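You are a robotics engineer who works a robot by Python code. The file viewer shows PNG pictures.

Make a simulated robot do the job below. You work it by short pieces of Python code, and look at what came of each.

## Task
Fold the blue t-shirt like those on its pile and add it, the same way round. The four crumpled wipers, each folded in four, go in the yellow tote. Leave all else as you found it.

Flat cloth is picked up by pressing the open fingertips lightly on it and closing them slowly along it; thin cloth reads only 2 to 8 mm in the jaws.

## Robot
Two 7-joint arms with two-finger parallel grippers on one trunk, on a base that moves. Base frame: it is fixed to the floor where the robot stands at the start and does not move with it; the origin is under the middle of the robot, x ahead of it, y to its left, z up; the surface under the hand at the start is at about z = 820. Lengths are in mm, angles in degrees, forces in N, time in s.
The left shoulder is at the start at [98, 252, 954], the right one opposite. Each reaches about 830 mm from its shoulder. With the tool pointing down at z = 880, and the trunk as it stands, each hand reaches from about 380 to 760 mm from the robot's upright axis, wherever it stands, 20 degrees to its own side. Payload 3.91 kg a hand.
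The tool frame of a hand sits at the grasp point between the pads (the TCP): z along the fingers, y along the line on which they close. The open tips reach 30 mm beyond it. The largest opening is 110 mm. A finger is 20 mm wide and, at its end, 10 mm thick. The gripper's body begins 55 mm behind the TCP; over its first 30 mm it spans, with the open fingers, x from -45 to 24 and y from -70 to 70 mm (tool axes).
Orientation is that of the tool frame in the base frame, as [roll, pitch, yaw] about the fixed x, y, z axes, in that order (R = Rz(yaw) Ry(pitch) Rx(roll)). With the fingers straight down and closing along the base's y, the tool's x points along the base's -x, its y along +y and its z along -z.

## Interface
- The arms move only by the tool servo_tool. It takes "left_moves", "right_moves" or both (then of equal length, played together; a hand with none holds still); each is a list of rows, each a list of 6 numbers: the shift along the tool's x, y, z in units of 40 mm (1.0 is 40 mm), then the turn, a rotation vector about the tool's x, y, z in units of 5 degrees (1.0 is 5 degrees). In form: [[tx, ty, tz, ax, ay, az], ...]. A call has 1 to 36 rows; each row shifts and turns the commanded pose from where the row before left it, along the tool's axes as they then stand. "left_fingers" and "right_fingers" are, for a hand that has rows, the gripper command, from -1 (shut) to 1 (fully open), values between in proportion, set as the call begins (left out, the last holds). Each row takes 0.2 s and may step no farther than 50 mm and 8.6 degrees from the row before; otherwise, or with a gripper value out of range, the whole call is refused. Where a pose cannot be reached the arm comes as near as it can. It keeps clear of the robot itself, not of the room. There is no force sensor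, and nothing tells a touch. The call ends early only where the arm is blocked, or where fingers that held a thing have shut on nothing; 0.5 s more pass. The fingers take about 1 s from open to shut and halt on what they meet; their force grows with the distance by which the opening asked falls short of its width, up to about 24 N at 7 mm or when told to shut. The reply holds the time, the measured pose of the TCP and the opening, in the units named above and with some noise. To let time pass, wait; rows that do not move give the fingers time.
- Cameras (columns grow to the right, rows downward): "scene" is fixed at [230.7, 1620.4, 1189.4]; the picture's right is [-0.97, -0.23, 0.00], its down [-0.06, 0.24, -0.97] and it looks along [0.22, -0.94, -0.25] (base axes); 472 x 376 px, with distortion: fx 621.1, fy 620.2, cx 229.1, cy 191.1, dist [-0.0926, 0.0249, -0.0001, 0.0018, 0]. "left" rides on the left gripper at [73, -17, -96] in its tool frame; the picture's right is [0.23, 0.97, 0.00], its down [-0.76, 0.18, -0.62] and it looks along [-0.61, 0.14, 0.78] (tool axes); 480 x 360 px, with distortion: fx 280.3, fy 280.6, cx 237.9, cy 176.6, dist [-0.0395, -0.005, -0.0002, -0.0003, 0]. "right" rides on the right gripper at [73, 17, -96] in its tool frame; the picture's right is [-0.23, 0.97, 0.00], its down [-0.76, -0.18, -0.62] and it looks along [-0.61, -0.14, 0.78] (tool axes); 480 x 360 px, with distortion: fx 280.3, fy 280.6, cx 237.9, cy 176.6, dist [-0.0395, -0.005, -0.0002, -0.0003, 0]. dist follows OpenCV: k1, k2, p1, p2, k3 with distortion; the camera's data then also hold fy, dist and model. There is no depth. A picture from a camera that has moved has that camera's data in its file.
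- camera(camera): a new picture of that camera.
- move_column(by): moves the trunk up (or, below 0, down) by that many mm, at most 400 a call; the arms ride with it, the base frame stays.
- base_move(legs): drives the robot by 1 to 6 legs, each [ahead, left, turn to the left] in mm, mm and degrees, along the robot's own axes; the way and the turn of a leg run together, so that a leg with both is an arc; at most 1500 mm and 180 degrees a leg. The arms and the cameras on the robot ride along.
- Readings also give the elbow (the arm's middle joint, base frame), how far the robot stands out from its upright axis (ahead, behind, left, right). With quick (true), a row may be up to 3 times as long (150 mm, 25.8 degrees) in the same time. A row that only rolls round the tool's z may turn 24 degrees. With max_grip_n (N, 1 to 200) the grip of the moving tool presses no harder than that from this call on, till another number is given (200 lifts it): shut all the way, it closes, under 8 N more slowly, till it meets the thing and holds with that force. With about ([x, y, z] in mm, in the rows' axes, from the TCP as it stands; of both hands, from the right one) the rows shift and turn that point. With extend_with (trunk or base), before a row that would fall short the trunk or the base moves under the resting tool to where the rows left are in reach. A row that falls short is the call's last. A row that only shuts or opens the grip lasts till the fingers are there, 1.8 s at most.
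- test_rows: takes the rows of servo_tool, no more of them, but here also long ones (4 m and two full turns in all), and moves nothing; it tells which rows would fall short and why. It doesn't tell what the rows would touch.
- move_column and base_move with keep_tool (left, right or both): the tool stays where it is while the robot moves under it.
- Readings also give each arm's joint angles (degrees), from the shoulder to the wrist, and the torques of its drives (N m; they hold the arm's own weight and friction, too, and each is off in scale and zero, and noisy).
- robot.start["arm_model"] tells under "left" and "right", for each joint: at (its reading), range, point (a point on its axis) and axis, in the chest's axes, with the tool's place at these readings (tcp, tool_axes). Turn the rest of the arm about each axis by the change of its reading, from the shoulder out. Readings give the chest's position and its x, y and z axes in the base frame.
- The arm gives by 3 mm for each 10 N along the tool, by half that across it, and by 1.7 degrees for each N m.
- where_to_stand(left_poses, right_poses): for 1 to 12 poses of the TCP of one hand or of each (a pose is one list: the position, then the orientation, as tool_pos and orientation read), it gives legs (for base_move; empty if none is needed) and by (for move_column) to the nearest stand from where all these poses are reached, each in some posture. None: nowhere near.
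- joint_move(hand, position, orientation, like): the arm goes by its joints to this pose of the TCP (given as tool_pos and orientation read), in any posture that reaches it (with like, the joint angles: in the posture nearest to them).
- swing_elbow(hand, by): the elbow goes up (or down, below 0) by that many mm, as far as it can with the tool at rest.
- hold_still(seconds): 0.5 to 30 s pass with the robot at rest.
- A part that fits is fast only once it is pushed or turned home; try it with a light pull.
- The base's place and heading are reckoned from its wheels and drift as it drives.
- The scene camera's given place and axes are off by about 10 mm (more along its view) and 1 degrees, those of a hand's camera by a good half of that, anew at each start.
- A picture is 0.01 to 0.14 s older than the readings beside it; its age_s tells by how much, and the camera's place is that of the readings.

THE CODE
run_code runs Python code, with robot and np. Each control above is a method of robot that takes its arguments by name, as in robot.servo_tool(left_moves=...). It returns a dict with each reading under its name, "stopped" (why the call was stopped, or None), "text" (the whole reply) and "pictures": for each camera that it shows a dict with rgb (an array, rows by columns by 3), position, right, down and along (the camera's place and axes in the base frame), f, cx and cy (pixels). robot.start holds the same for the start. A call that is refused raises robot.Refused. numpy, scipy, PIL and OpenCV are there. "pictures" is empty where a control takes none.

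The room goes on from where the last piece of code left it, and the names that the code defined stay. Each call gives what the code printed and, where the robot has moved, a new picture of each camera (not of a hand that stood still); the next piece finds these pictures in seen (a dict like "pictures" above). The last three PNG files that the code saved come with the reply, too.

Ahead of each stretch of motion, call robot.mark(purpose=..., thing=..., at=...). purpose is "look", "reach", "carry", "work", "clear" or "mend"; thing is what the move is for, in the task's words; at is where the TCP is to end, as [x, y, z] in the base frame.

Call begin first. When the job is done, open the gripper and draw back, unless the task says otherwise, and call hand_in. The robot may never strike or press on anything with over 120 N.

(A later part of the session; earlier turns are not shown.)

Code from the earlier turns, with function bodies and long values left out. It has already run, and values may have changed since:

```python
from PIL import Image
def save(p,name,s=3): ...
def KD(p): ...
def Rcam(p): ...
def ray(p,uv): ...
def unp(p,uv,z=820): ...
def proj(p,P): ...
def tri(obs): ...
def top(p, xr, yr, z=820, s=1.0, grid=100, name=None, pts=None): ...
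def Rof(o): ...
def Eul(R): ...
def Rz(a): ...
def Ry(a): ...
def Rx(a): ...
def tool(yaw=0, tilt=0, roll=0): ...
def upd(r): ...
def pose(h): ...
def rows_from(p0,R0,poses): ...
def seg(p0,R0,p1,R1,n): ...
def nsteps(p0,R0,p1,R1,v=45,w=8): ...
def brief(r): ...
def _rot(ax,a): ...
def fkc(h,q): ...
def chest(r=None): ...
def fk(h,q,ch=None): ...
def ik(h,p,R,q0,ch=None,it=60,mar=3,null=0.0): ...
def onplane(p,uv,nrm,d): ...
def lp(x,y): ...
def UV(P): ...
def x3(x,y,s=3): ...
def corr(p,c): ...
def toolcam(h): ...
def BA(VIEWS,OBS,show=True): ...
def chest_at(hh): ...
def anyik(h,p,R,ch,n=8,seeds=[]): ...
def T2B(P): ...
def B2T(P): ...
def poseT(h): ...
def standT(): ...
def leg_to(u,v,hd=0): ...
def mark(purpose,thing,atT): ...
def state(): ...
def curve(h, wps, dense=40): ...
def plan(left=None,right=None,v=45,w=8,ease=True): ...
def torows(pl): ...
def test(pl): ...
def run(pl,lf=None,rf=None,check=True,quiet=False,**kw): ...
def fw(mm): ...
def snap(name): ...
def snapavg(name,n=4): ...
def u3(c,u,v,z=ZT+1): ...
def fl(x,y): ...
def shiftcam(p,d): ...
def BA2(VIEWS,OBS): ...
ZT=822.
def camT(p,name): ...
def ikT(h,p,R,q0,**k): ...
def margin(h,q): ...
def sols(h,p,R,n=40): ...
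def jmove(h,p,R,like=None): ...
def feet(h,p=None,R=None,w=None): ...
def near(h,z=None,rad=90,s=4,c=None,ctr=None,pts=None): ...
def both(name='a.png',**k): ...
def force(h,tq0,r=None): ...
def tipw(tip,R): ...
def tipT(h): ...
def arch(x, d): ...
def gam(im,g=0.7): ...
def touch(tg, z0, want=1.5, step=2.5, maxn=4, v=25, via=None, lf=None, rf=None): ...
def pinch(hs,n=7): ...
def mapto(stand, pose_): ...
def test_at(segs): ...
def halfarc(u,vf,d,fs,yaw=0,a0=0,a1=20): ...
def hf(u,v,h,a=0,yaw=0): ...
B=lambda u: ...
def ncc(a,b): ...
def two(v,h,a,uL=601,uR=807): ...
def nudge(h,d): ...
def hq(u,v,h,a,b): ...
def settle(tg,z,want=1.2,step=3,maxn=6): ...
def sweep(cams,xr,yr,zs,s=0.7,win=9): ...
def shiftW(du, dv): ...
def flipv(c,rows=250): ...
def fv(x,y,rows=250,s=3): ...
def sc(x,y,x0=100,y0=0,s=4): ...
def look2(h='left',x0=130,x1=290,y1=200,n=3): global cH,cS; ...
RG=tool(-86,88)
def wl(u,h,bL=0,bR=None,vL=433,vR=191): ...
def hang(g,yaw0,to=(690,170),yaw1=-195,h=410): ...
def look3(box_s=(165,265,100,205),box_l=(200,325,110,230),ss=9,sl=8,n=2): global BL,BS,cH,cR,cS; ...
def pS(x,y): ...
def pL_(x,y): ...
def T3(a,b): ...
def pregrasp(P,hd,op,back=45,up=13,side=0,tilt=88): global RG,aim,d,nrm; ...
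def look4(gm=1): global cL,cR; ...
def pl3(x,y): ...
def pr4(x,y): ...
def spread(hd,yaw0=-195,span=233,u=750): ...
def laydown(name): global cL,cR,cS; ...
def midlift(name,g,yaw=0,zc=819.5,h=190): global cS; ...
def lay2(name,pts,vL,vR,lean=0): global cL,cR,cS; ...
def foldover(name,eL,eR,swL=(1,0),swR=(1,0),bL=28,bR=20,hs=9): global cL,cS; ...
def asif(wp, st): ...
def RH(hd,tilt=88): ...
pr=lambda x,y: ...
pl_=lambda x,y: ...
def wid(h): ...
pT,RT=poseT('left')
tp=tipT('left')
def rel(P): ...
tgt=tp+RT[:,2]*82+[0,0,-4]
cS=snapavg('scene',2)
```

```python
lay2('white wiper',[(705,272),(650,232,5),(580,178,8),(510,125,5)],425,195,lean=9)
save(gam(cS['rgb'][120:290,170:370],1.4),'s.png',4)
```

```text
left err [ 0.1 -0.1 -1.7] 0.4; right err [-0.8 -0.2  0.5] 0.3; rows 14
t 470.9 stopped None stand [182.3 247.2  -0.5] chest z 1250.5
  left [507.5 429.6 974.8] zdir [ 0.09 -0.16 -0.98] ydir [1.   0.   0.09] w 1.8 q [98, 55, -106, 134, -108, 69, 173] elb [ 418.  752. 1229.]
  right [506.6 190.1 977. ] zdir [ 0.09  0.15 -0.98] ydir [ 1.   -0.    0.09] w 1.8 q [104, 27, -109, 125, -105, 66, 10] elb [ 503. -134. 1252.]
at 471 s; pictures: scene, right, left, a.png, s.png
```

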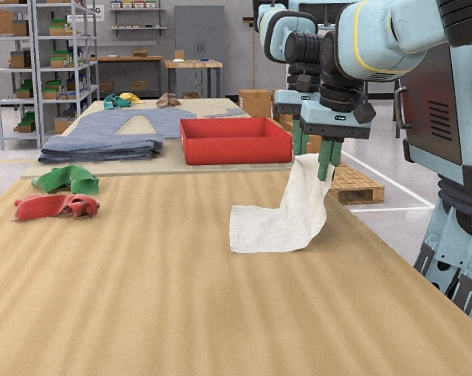

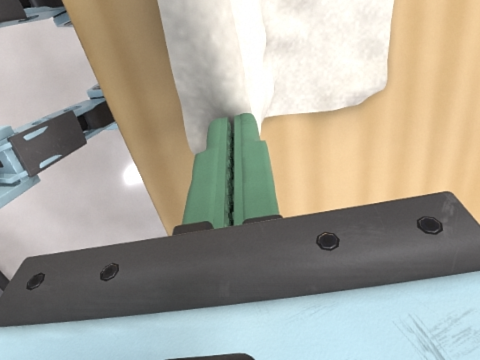

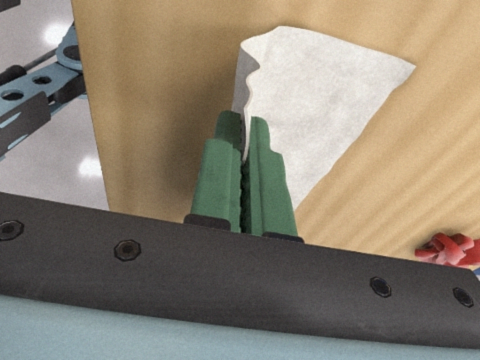

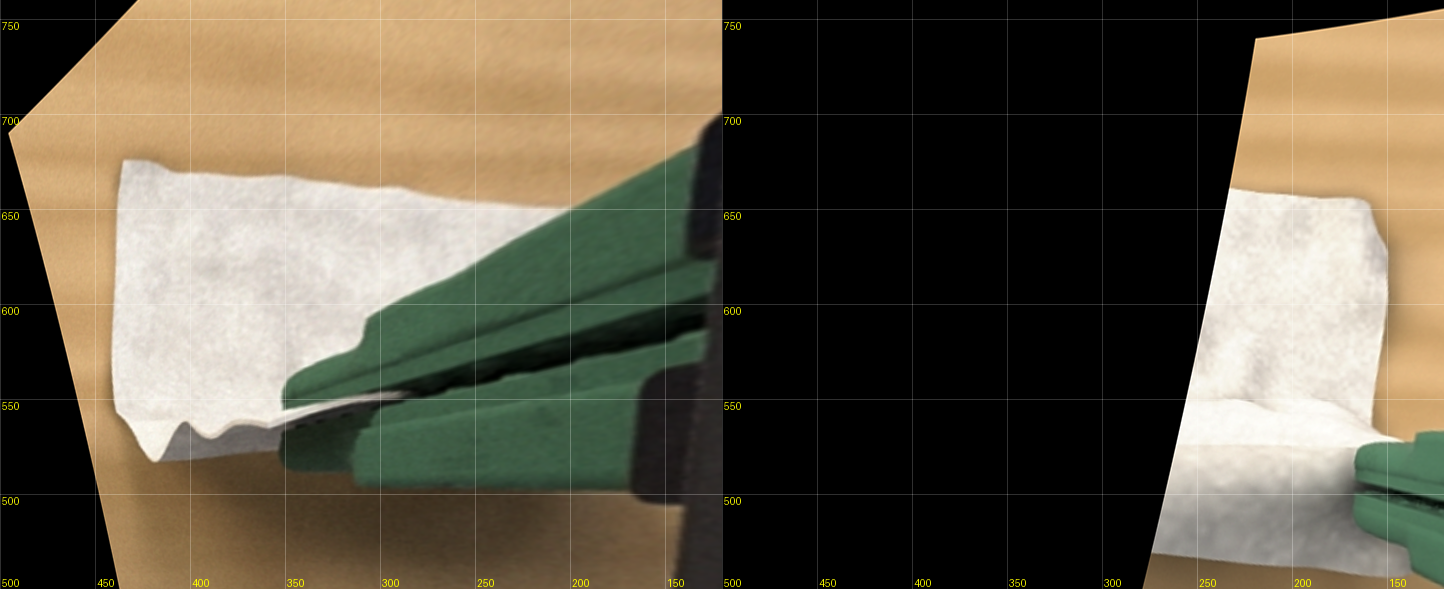

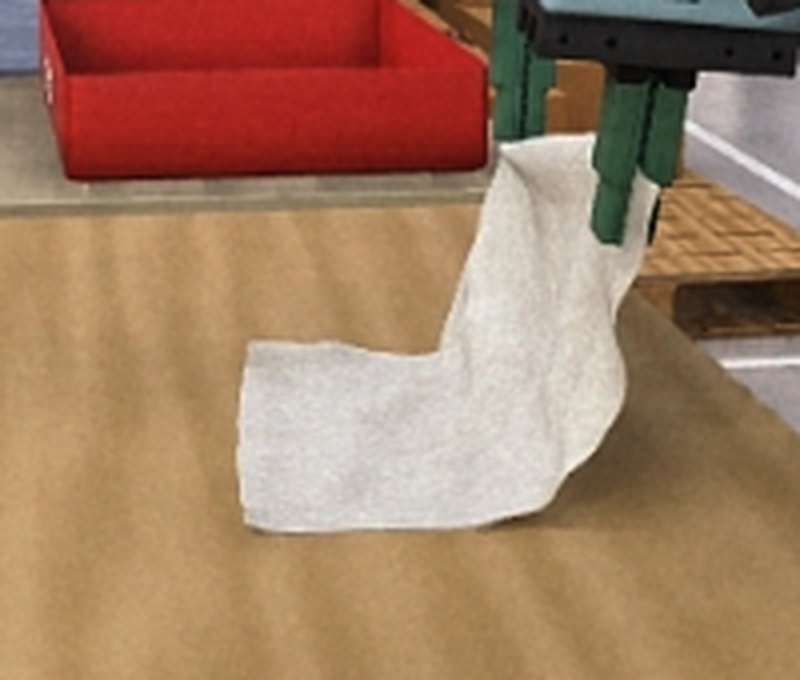

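```python
mark('work','white wiper',[612,414,870])
foldover('white wiper',(613,414),(598,189),swL=(1,0),swR=(0.87,-0.45))
```

```text
left err [-0.8 -0.4  0.2] 0.2; right err [ 0.1  0.4 -0.2] 0.3; rows 10
NOT RUN: left hand would fall short: row 13, 14, 15, 16, 17, 18 (row 13: joint 6, 7 at its end (1 is at the shoulder); short by 9.0 mm and 2.0 degrees; another posture of the arm reaches the last pose; with extend_with the robot looks for a place from which the rows are in reach)
t 474.1 stopped None stand [182.3 247.2  -0.5] chest z 1250.5
  left [626.6 413.8 867.6] zdir [-0.48  0.   -0.88] ydir [ 0.88  0.   -0.48] w 24.0 q [86, 23, -104, 68, -75, 87, 133] elb [ 506.  601. 1160.]
  right [608.2 189.4 868.8] zdir [-0.34  0.01 -0.94] ydir [ 0.94  0.   -0.34] w 23.7 q [89, 12, -108, 72, -77, 77, -33] elb [ 516.  -49. 1168.]
at 474 s; pictures: scene, right, left, a.png, s.png
```

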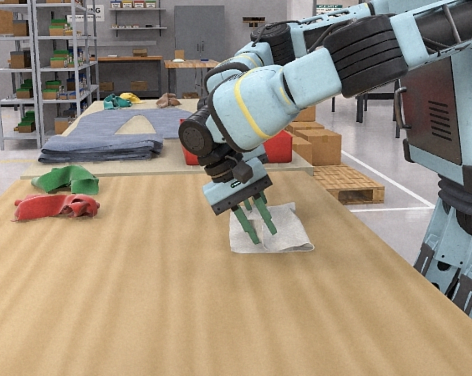

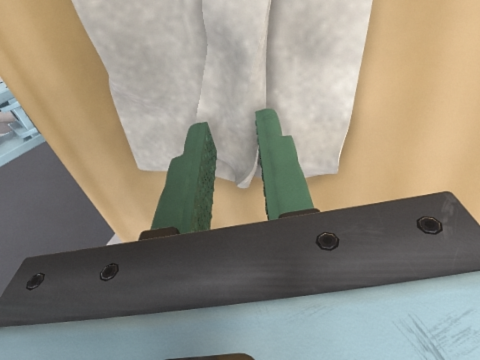

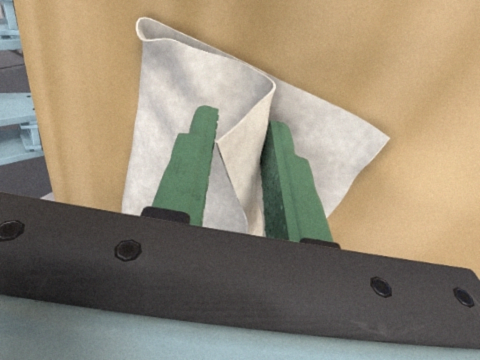

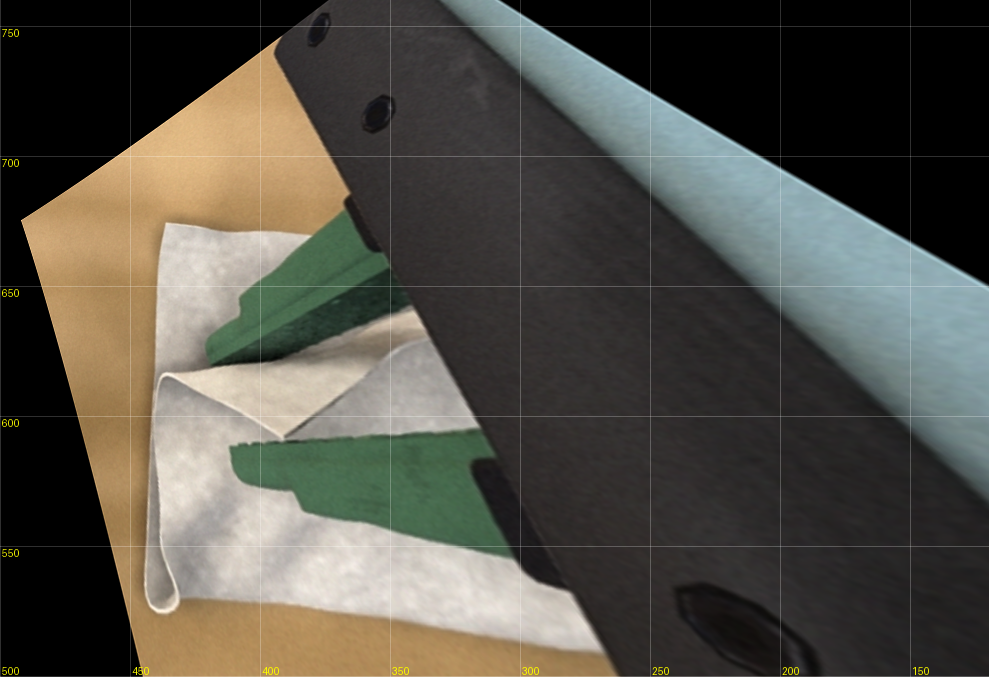

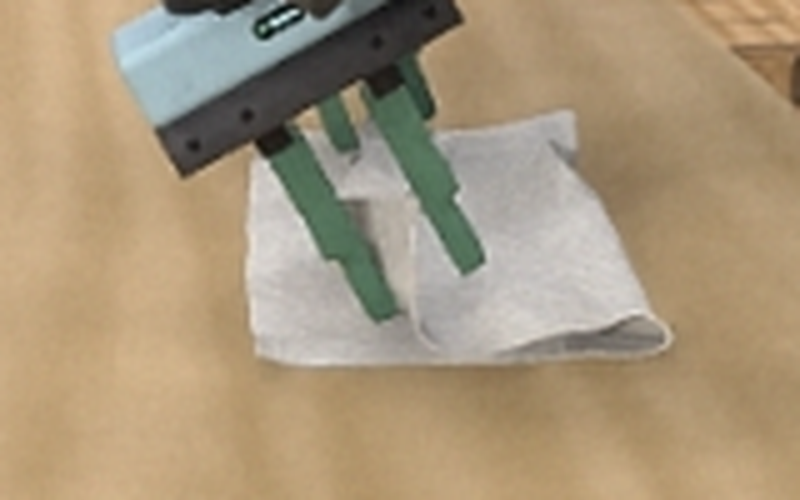

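```python
eL=np.array([613,414.]);eR=np.array([598,189.]);swL=np.array([1,0.]);swR=np.array([0.87,-0.45]);bL,bR,hs=28,20,8
def f(h,k,du=0,hR=None):
    a=eL+swL*du;b=eR+swR*du
    return tipw([a[0],a[1],ZT+h],Ry(bL*k)@tool(-90,0)),tipw([b[0],b[1],ZT+(hR or h)],Ry(bR*k)@tool(-90))
w=[f(hs+2,0.3,18,hs+4),f(hs-1,0,45,hs+1),f(hs-1,0,82,hs+1),f(60,0,86)]
pl=plan(left=[x[0] for x in w]+[hf(660,320,200,0,-165)],right=[x[1] for x in w]+[hf(600,10,230,0,-40)],v=[16,16,18,30,45])
mark('work','white wiper',pl['left'][-1][0])
if run(pl):
    state()
    cS=snapavg('scene',4);cL=snapavg('left',3)
    Image.fromarray(gam(top(cL,(480,740),(110,490),z=ZT+4,s=2.6,grid=50),1.5)).save('a.png');save(gam(cS['rgb'][185:270,205:335],1.7),'s.png',8)
```

```text
left err [-1.5  0.5  0.2] 0.6; right err [1.1 0.6 1. ] 0.3; rows 19
t 478.6 stopped None stand [182.3 247.2  -0.5] chest z 1250.3
  left [ 658.5  320.5 1052.2] zdir [ 0.01 -0.   -1.  ] ydir [ 0.25 -0.97  0.01] w 24.0 q [107, 22, -99, 92, -85, 83, 84] elb [ 519.  595. 1275.]
  right [ 601.1   10.6 1083. ] zdir [-0. -0. -1.] ydir [ 0.64  0.77 -0.01] w 23.7 q [117, 49, -105, 112, -82, 84, -80] elb [ 426. -240. 1305.]
at 479 s; pictures: scene, right, left, a.png, s.png
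```

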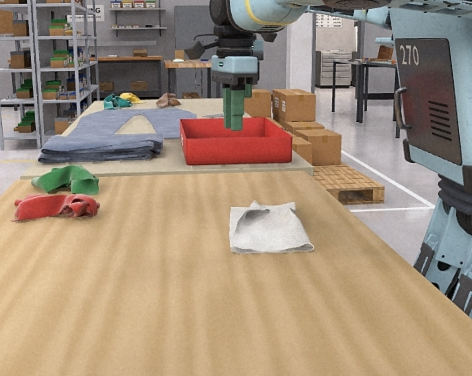

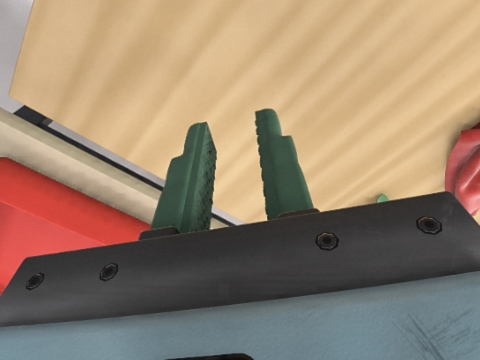

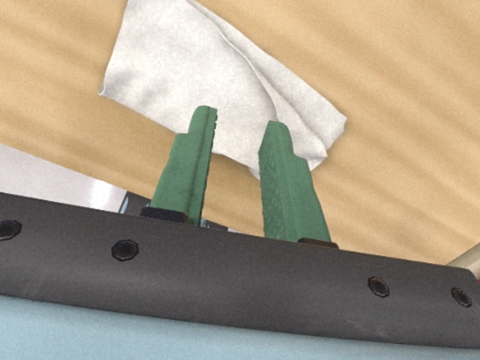

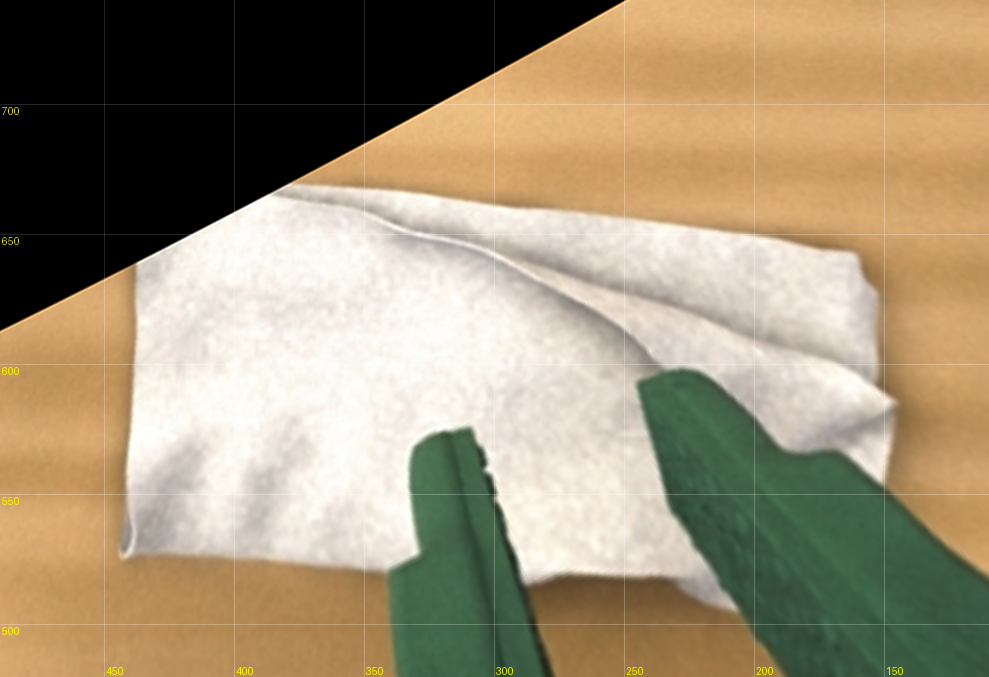

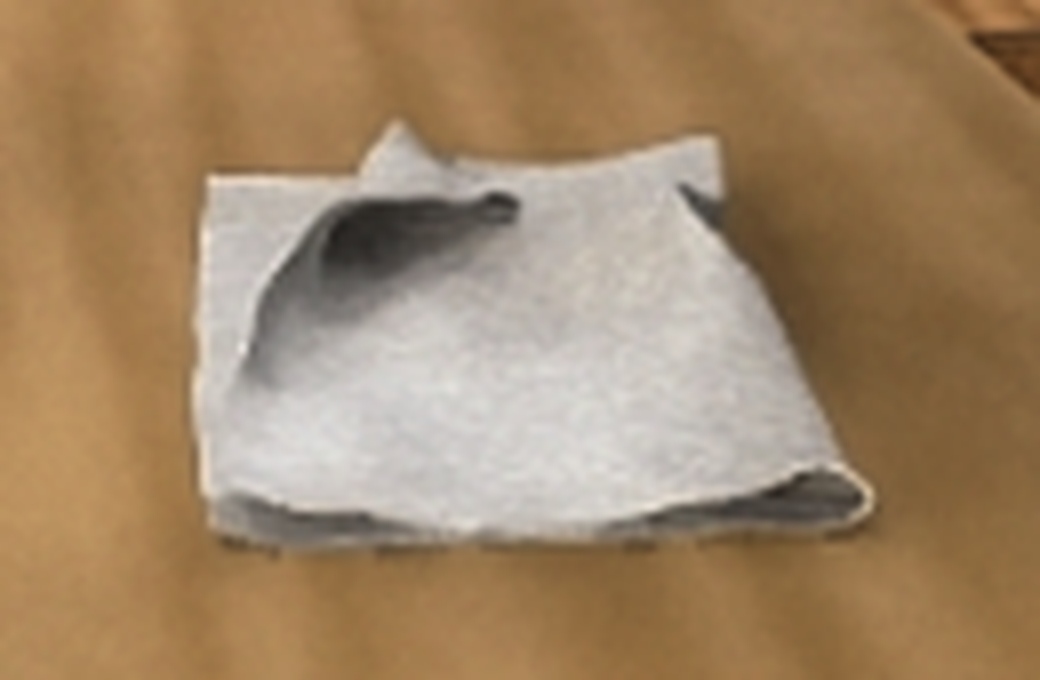

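```python
pl=plan(left=[hf(655,360,200,0,-150),hf(650,400,200,0,-135)],right=[hf(555,120,170,0,-25),hf(520,212,85,0,-12)],v=[45,35])
mark('mend','white wiper',pl['right'][-1][0])
if run(pl,rf=fw(0)):
    state()
    cS=snapavg('scene',4);cL=snapavg('left',3);cR=snapavg('right',3)
    Image.fromarray(gam(np.hstack([top(c,(480,700),(120,340),z=ZT+8,s=3.6,grid=20) for c in (cL,cR)]),1.7)).save('a.png');save(gam(cS['rgb'][185:270,205:335],1.7),'s.png',8)
```

```text
left err [0.6 0.  0.6] 0.1; right err [1.1 0.7 0.1] 0.1; rows 8
t 480.6 stopped None stand [182.3 247.2  -0.5] chest z 1250.5
  left [ 650.6  400.  1052.6] zdir [-0. -0. -1.] ydir [ 0.71 -0.71 -0.  ] w 24.0 q [109, 35, -102, 99, -84, 82, 109] elb [ 490.  661. 1281.]
  right [521.1 212.7 937.1] zdir [-0. -0. -1.] ydir [ 0.21  0.98 -0.  ] w 0.0 q [101, 16, -112, 112, -98, 70, -72] elb [ 521.  -76. 1236.]
at 481 s; pictures: scene, right, left, a.png, s.png
```

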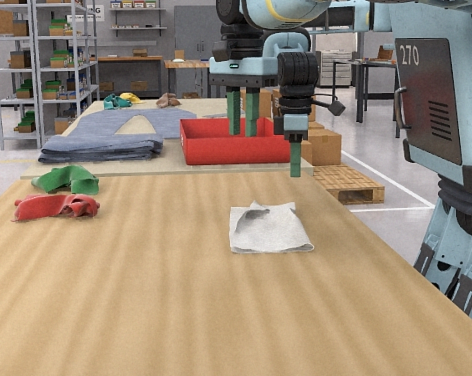

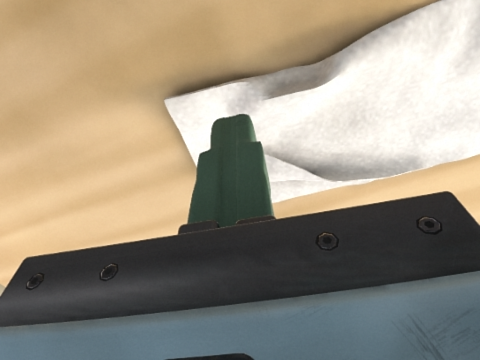

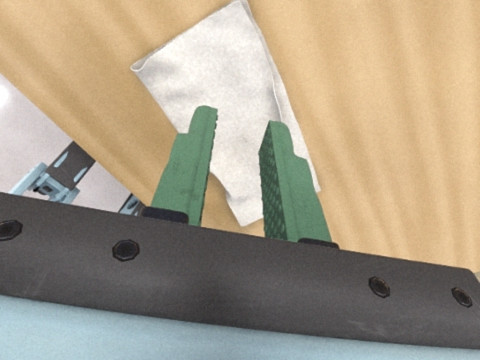

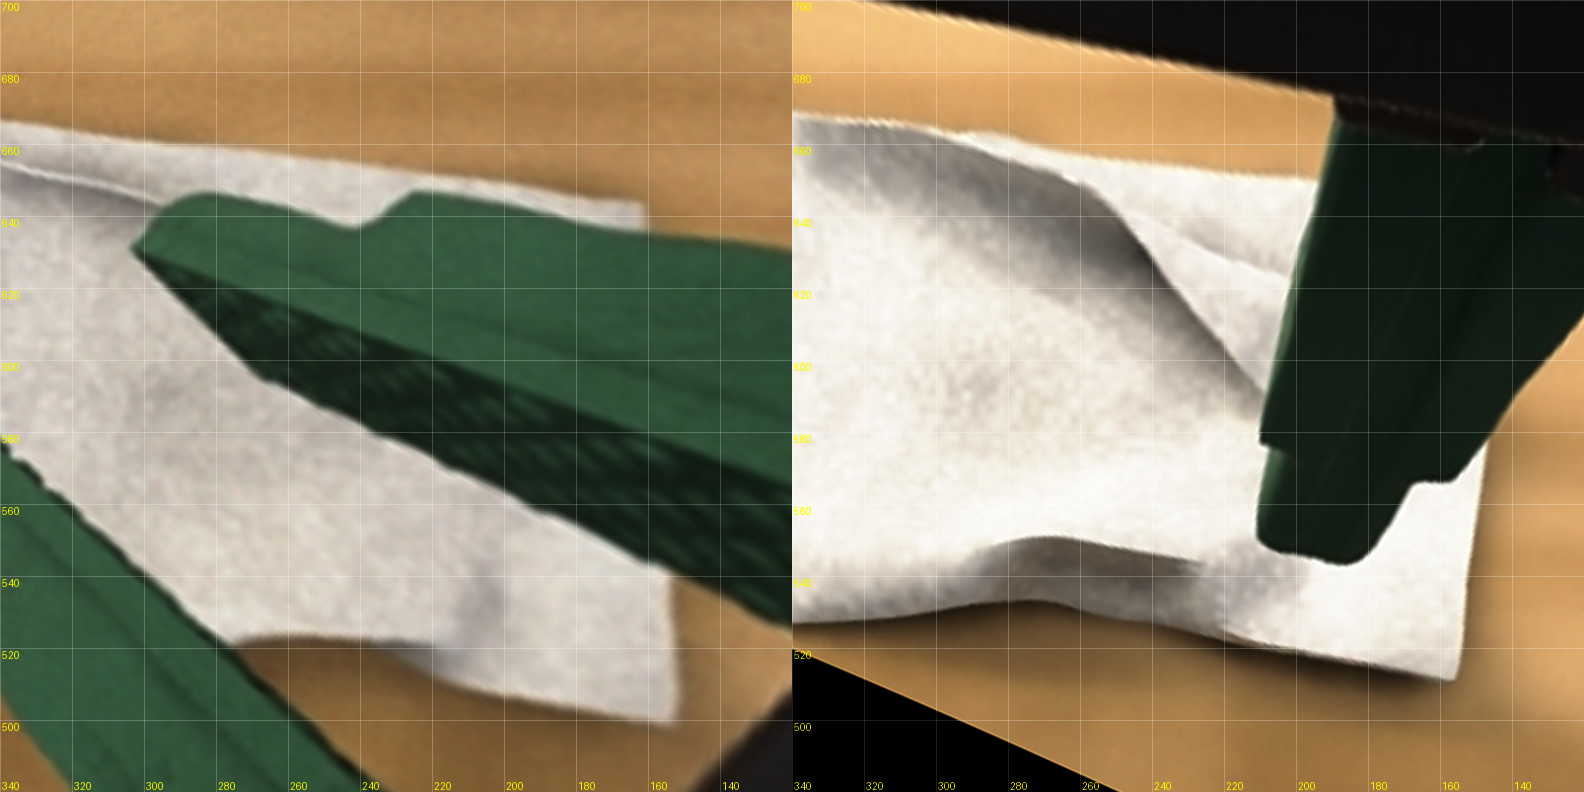

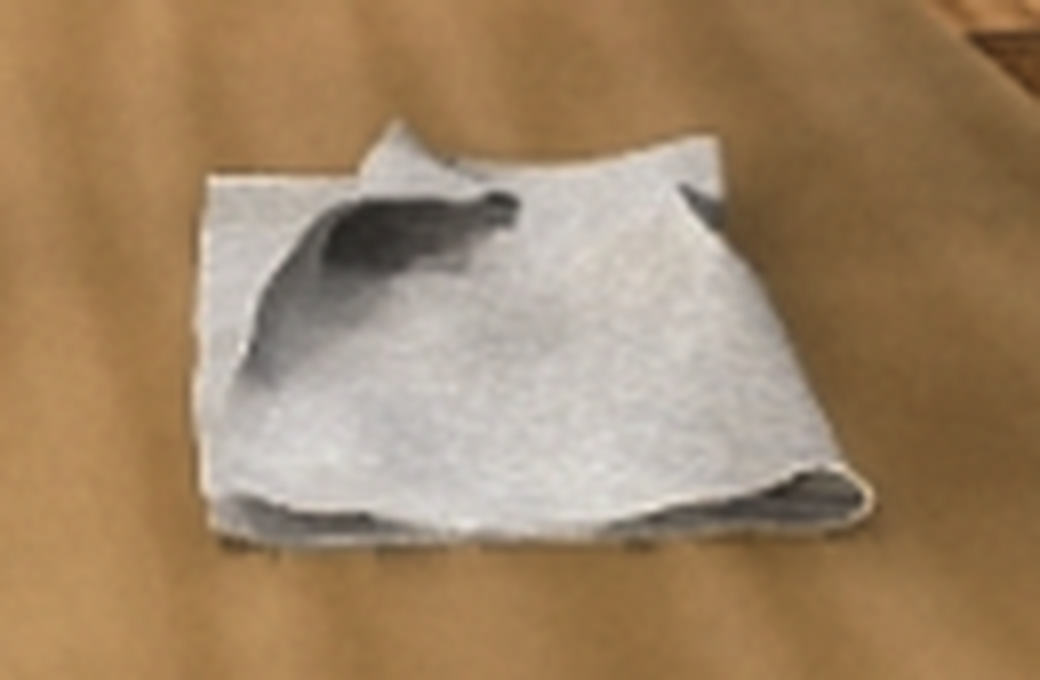

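```python
w=[hf(560,255,35,0,-20),hf(575,256,9,0,-25),hf(597,208,7,0,-25),hf(632,178,7,0,-25),hf(662,155,7,0,-25),hf(668,140,70,0,-30),hf(600,10,230,0,-40)]
pl=plan(right=w,v=[30,15,15,15,15,30,45])
mark('mend','white wiper',w[4][0])
if run(pl):
    state()
    cS=snapavg('scene',4);cL=snapavg('left',3)
    Image.fromarray(gam(top(cL,(480,740),(110,490),z=ZT+4,s=2.6,grid=50),1.5)).save('a.png');save(gam(cS['rgb'][185:270,205:335],1.7),'s.png',8)
```

```text
right err [-1.  -0.7 -0.5] 0.4; rows 22
t 485.5 stopped None stand [182.3 247.2  -0.5] chest z 1250.5
  left [ 650.4  400.1 1052.2] zdir [-0. -0. -1.] ydir [ 0.71 -0.71 -0.  ] w 24.0 q [109, 35, -102, 99, -84, 82, 109] elb [ 490.  661. 1281.]
  right [ 599.     9.3 1081.5] zdir [ 0.    0.01 -1.  ] ydir [0.64 0.77 0.01] w 0.0 q [117, 50, -106, 113, -82, 83, -80] elb [ 422. -243. 1305.]
at 485 s; pictures: scene, right, a.png, s.png
```

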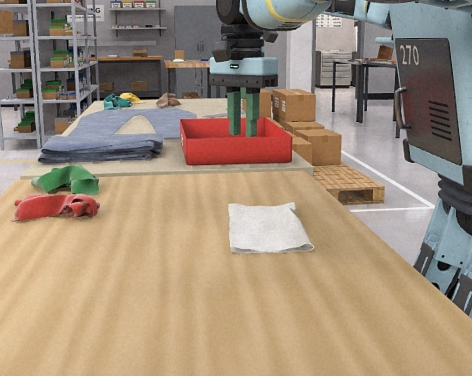

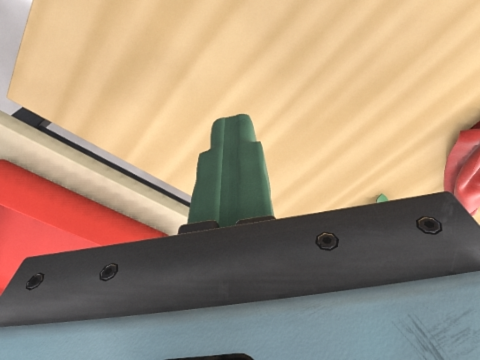

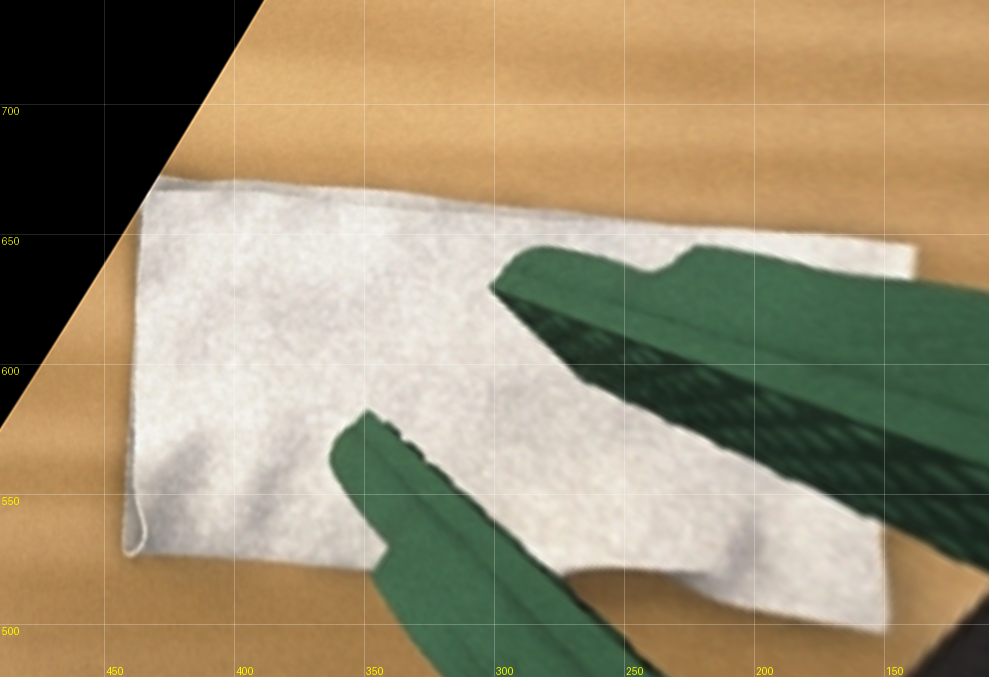

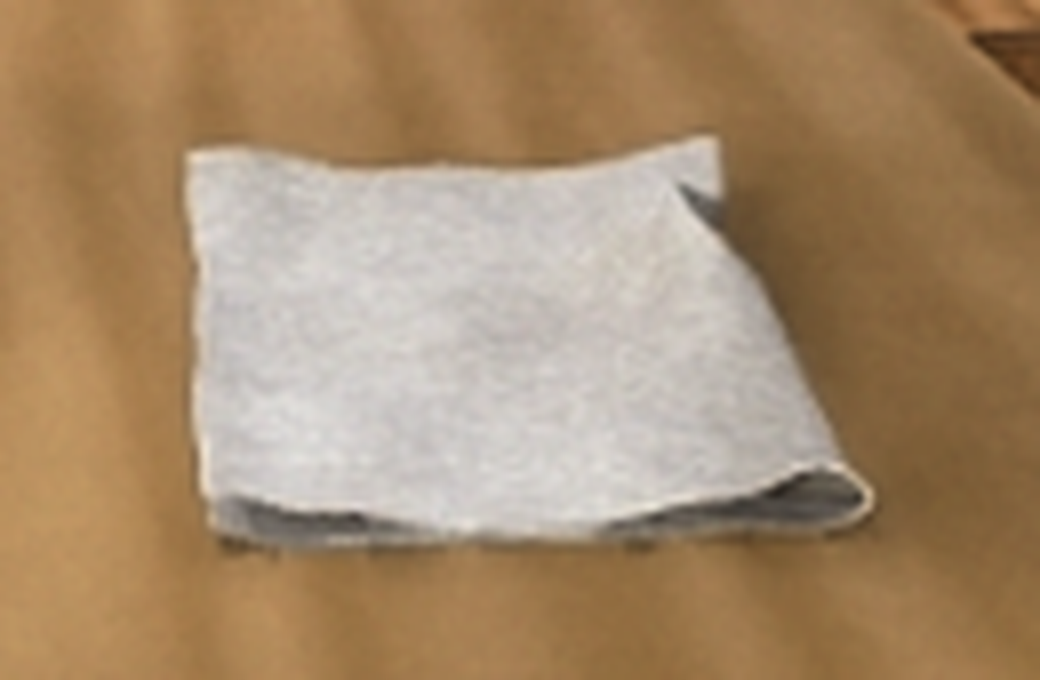

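```python
g=np.array([588.,294.]);yaw=-185
base=[hf(610,330,110,0,-170),hf(*g,0,0,yaw),hf(*g,255,0,yaw)]
pathL=[hf(1000,1125,185,24,-180),hf(1000,1150,115,25,-180),hf(1000,1225,70,24,-180),hf(1000,1304,22,10,-180),hf(1000,1345,15,0,-180)]
for st in [(305,990,-25),(290,990,-25),(305,1000,-15)]:
    pl=plan(left=base+[asif(w,st) for w in pathL],v=48,w=8.4)
    print(st,len(pl['left']),test(pl)[:300])
```

```text
(305, 990, -25) 29 every row is in reach
(290, 990, -25) 29 every row is in reach
(305, 1000, -15) 28 left hand would fall short: row 26 (row 26: the arm is stretched; short by 33.0 mm and 5.0 degrees; the last pose is in reach with the trunk moved by -100.0 mm; with extend_with the robot looks for a place from which the rows are in reach)
at 485 s; pictures: scene
```

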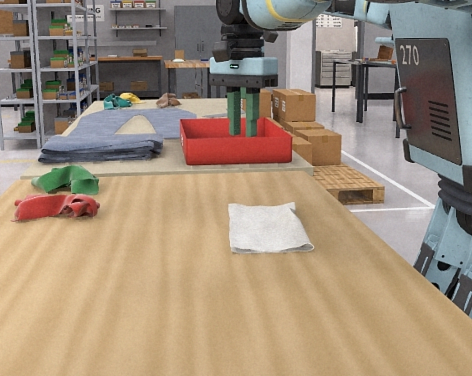

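```python
g=np.array([585.,294.])
mark('reach','white wiper',[*g,853])
run(plan(left=[hf(600,325,110,0,-172),hf(*g,28,0,yaw)],v=[45,30]),lf=fw(96))
z=settle({'left':(g,tool(yaw))},{'left':819.5},want=2.2)
cL0=snapavg('left',1)
mark('work','white wiper',[*g,1040]);pinch(['left']);pinch(['left'],200)
cS1=snapavg('scene',2)
run(plan(left=[hf(*g,25,0,yaw)],v=12));state()
cS=snapavg('scene',4);cL=snapavg('left',2)
a=Image.fromarray(gam(np.hstack([cS1['rgb'][165:265,210:330],cS['rgb'][165:265,210:330]]),1.7)).resize((240*7,700),Image.LANCZOS);a.save('s.png');save(gam(cL['rgb'][:260,60:420],1.5),'l.png',3)
```

```text
left err [ 0.1  0.6 -0.3] 0.4; rows 9
give {'left': 2.6} tip z {'left': 822.1}
pinch {'left': 24.6} None 494.6
pinch {'left': 4.8} None 495.7
left err [-0.5  0.1 -2. ] 0.2; rows 4
t 496.9 stopped None stand [182.3 247.2  -0.5] chest z 1250.4
  left [584.5 294.1 875. ] zdir [-0.  0. -1.] ydir [-0.09 -1.    0.  ] w 3.9 q [92, 18, -111, 96, -102, 68, 78] elb [ 521.  571. 1186.]
  right [ 599.1    9.5 1081.3] zdir [ 0.  0. -1.] ydir [0.64 0.77 0.  ] w 0.0 q [117, 50, -106, 113, -82, 83, -80] elb [ 423. -242. 1305.]
at 497 s; pictures: scene, left, s.png, l.png
```

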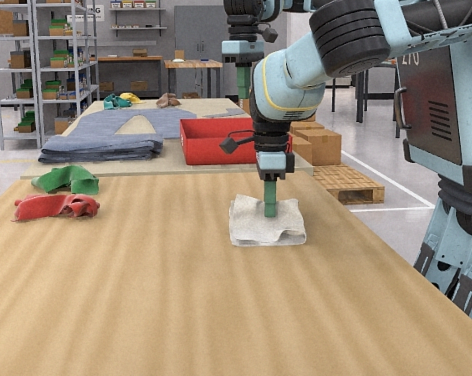

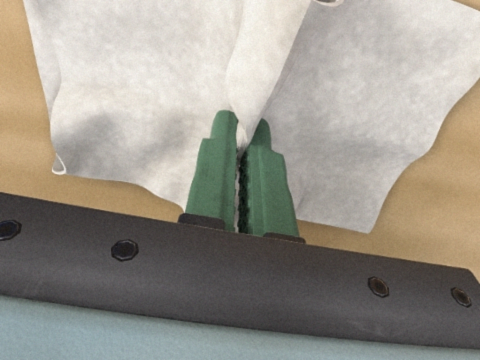

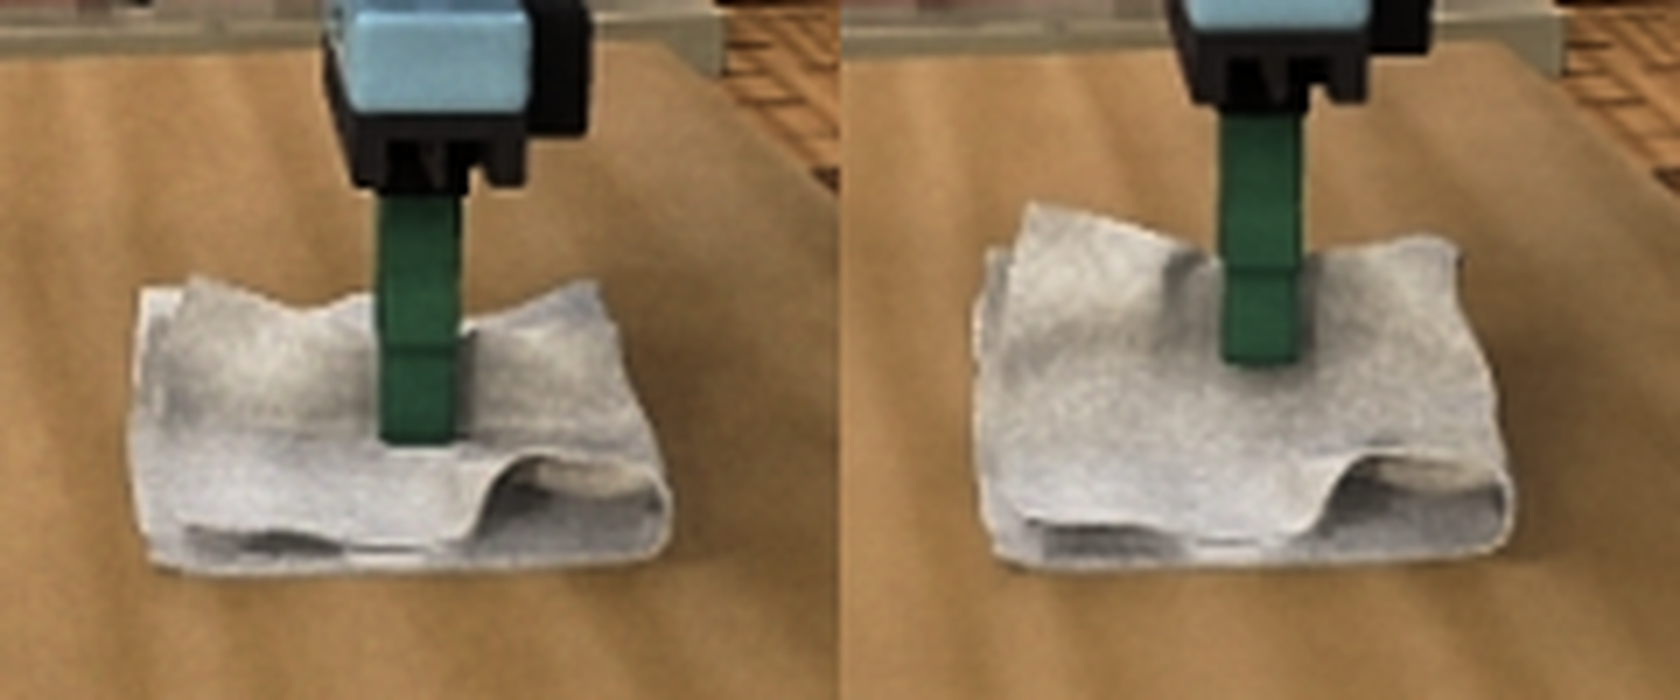

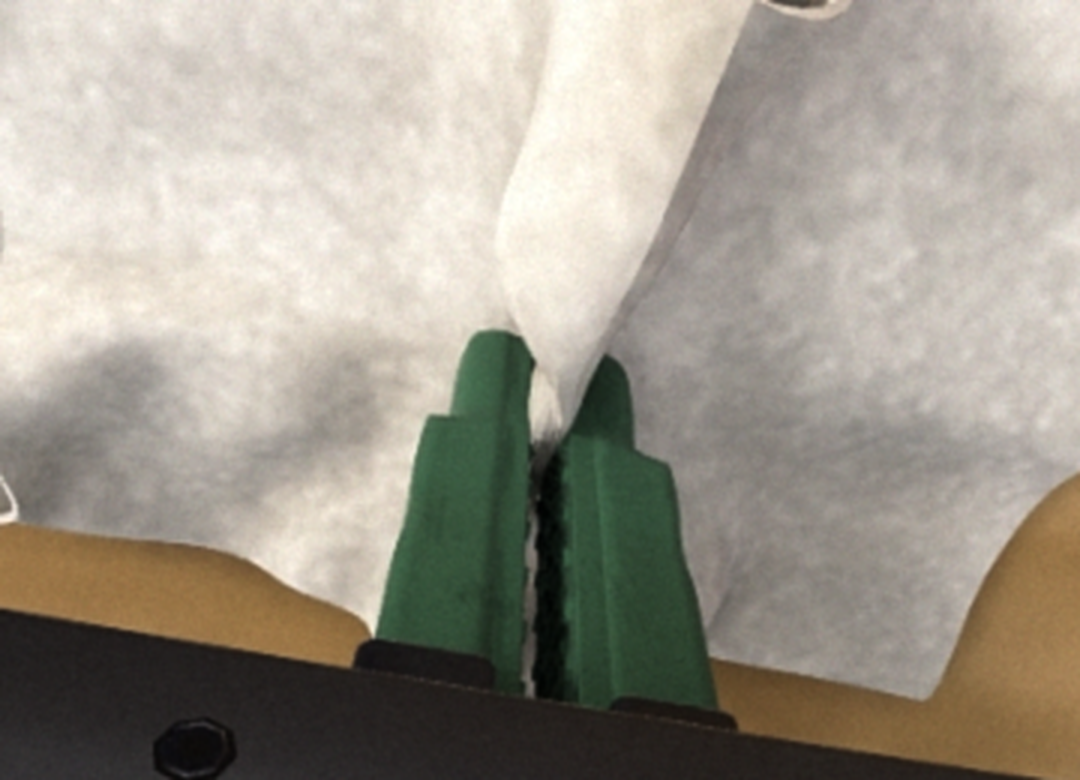

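```python
mark('carry','white wiper',[*g,1100])
run(plan(left=[hf(*g,130,0,yaw),hf(*g,250,0,yaw)],v=[20,28]));state()
cS=snapavg('scene',2);cL=snapavg('left',1)
save(gam(cS['rgb'][60:230,200:340],1.6),'s.png',5)
```

```text
left err [-0.4  0.   0.3] 0.2; rows 11
t 499.6 stopped None stand [182.3 247.2  -0.5] chest z 1249.6
  left [ 584.6  294.  1102.3] zdir [ 0. -0. -1.] ydir [-0.09 -1.    0.  ] w 3.9 q [113, 22, -96, 105, -80, 86, 78] elb [ 515.  595. 1308.]
  right [ 599.3    9.3 1081. ] zdir [ 0.  0. -1.] ydir [0.64 0.77 0.  ] w 0.0 q [117, 50, -106, 113, -82, 83, -80] elb [ 423. -242. 1304.]
at 501 s; pictures: scene, left, s.png
```

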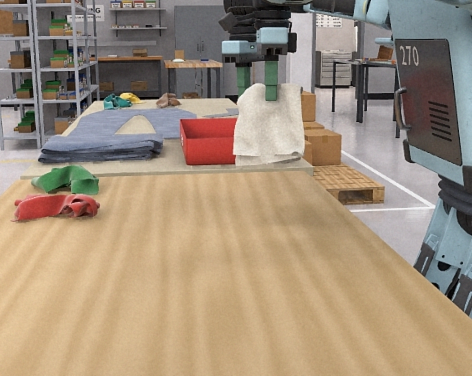

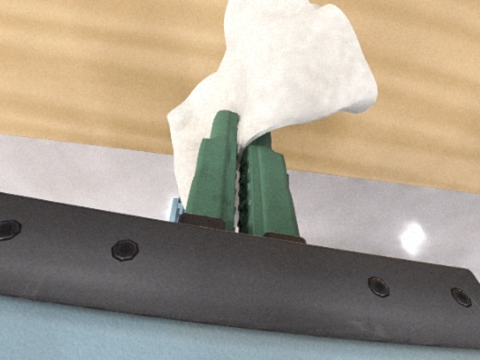

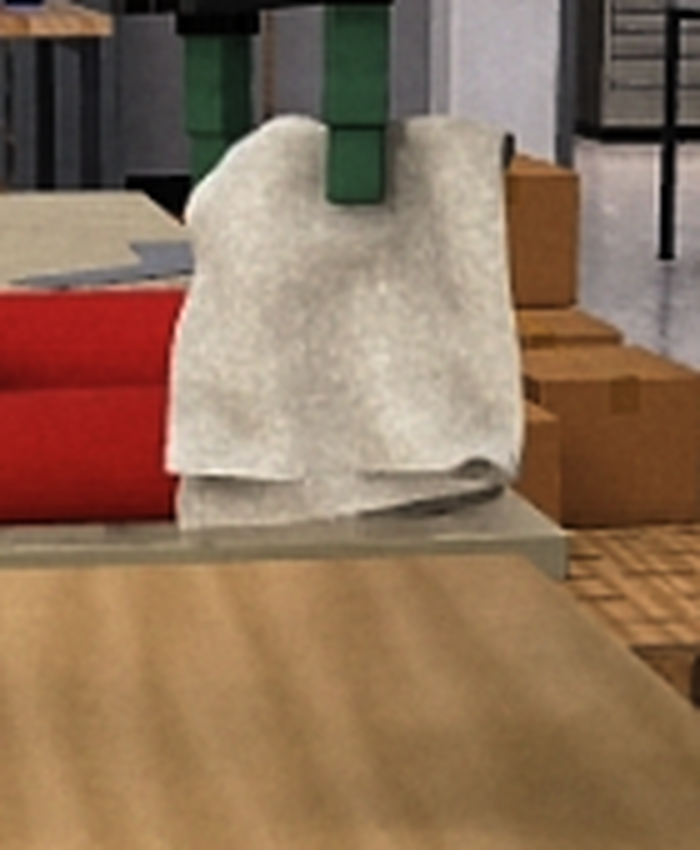

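```python
mark('carry','white wiper',[1000,1310,875])
upd(robot.base_move(legs=[leg_to(295,985,-25)]));state()
cL=snapavg('left',2);cS=snapavg('scene',1)
```

```text
t 508.3 stopped None stand [303.1 993.7 -26. ] chest z 1249.5
  left [ 690.9  864.2 1101.9] zdir [ 0. -0. -1.] ydir [-0.5  -0.86 -0.  ] w 3.9 q [113, 22, -96, 105, -80, 86, 78] elb [ 755. 1165. 1308.]
  right [ 582.8  600.4 1081.1] zdir [ 0.  0. -1.] ydir [0.91 0.42 0.  ] w 0.0 q [117, 50, -106, 113, -82, 83, -80] elb [ 316.  447. 1304.]
at 509 s; pictures: scene, right, left
```

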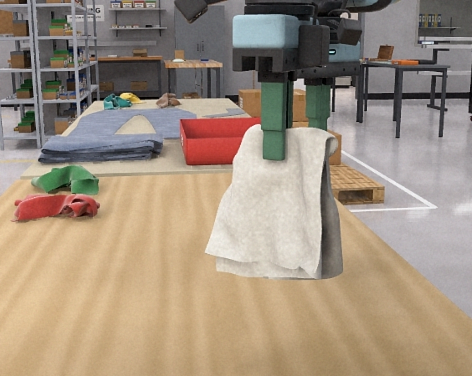

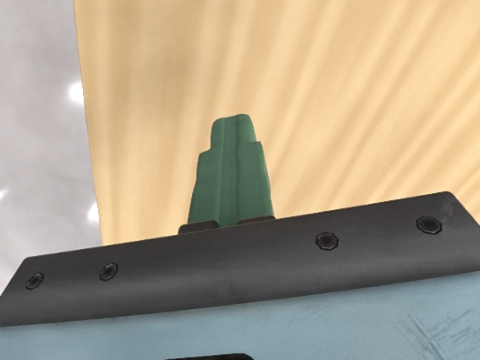

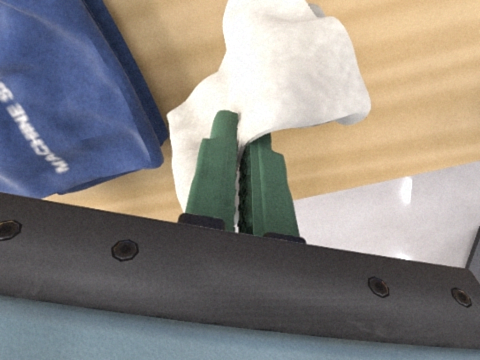

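```python
print('tip pred',proj(cS,tipT('left')).round(1), 'edge',unp(snap('right'),[(75,5),(100,240)],ZT).round(0))
pl=plan(left=[hf(860,990,245,5,-195),hf(1000,1120,215,18,-180)],v=[40,32])
if run(pl):
    state();cL=snapavg('left',3)
    pts=[(895,1012,902),(1105,1012,902),(895,1393,902),(1105,1393,902)]
    Image.fromarray(top(cL,(800,1200),(900,1450),z=ZT+80,s=2,grid=50,pts=pts)).save('a.png')
```

```text
tip pred [[268.6 156.1]] edge [[399. 597. 822.]
 [394. 180. 822.]]
left err [ 0.1  1.  -0.2] 0.3; rows 13
t 512.5 stopped None stand [303.  993.8 -26. ] chest z 1249.9
  left [1000.1 1130.2 1065.3] zdir [ 0.   -0.3  -0.95] ydir [ 0.   -0.95  0.3 ] w 3.9 q [102, 55, -91, 66, -75, 79, 35] elb [ 736. 1347. 1248.]
  right [ 582.4  600.6 1081.5] zdir [ 0.  0. -1.] ydir [0.91 0.42 0.  ] w 0.0 q [117, 50, -106, 113, -82, 83, -80] elb [ 316.  447. 1305.]
at 513 s; pictures: scene, left, a.png
```

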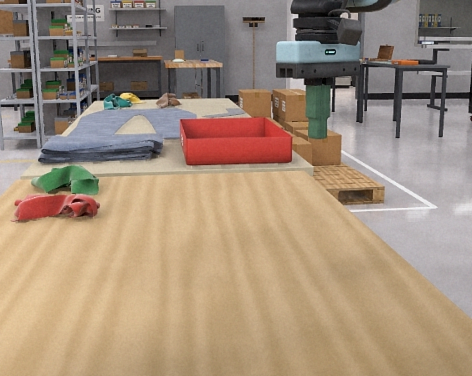

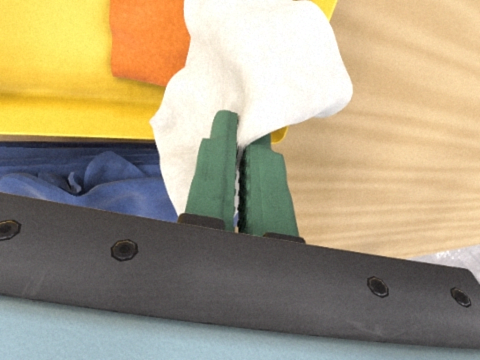

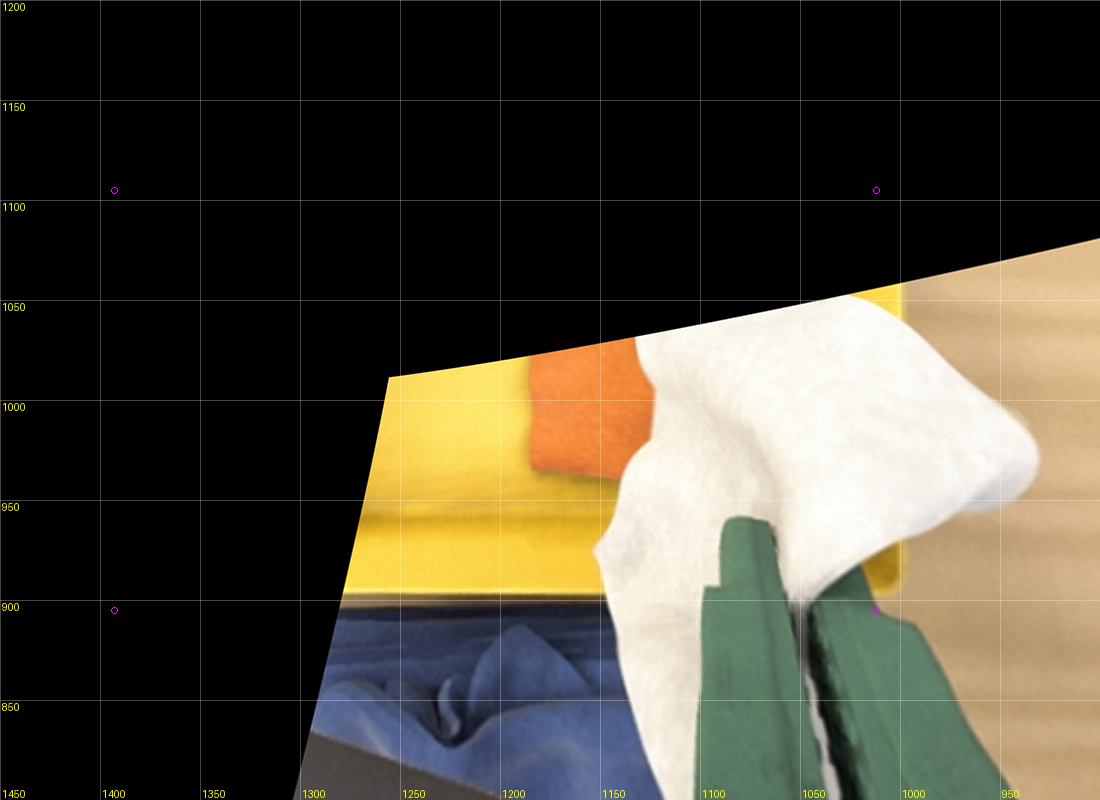

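```python
U=1008
w=[hf(U,1148,135,24,-180),hf(U,1222,82,24,-180),hf(U,1283,46,14,-180),hf(U,1316,23,5,-180)]
mark('carry','white wiper',w[-1][0])
if run(plan(left=w,v=[25,20,18,14])):
    state();cL=snapavg('left',2);save(cL['rgb'],'l.png',2)
```

```text
left err [-0.7 -1.9 -0.6] 0.2; rows 16
t 517.1 stopped None stand [303.1 993.7 -26. ] chest z 1250.0
  left [1007.3 1316.8  874.3] zdir [-0.   -0.09 -1.  ] ydir [-0.   -1.    0.09] w 3.9 q [82, 56, -96, 43, -76, 67, 9] elb [ 720. 1362. 1176.]
  right [ 582.7  600.7 1081.4] zdir [ 0.  0. -1.] ydir [0.91 0.42 0.  ] w 0.0 q [117, 50, -106, 113, -82, 83, -80] elb [ 316.  447. 1305.]
at 517 s; pictures: scene, left, l.png
```

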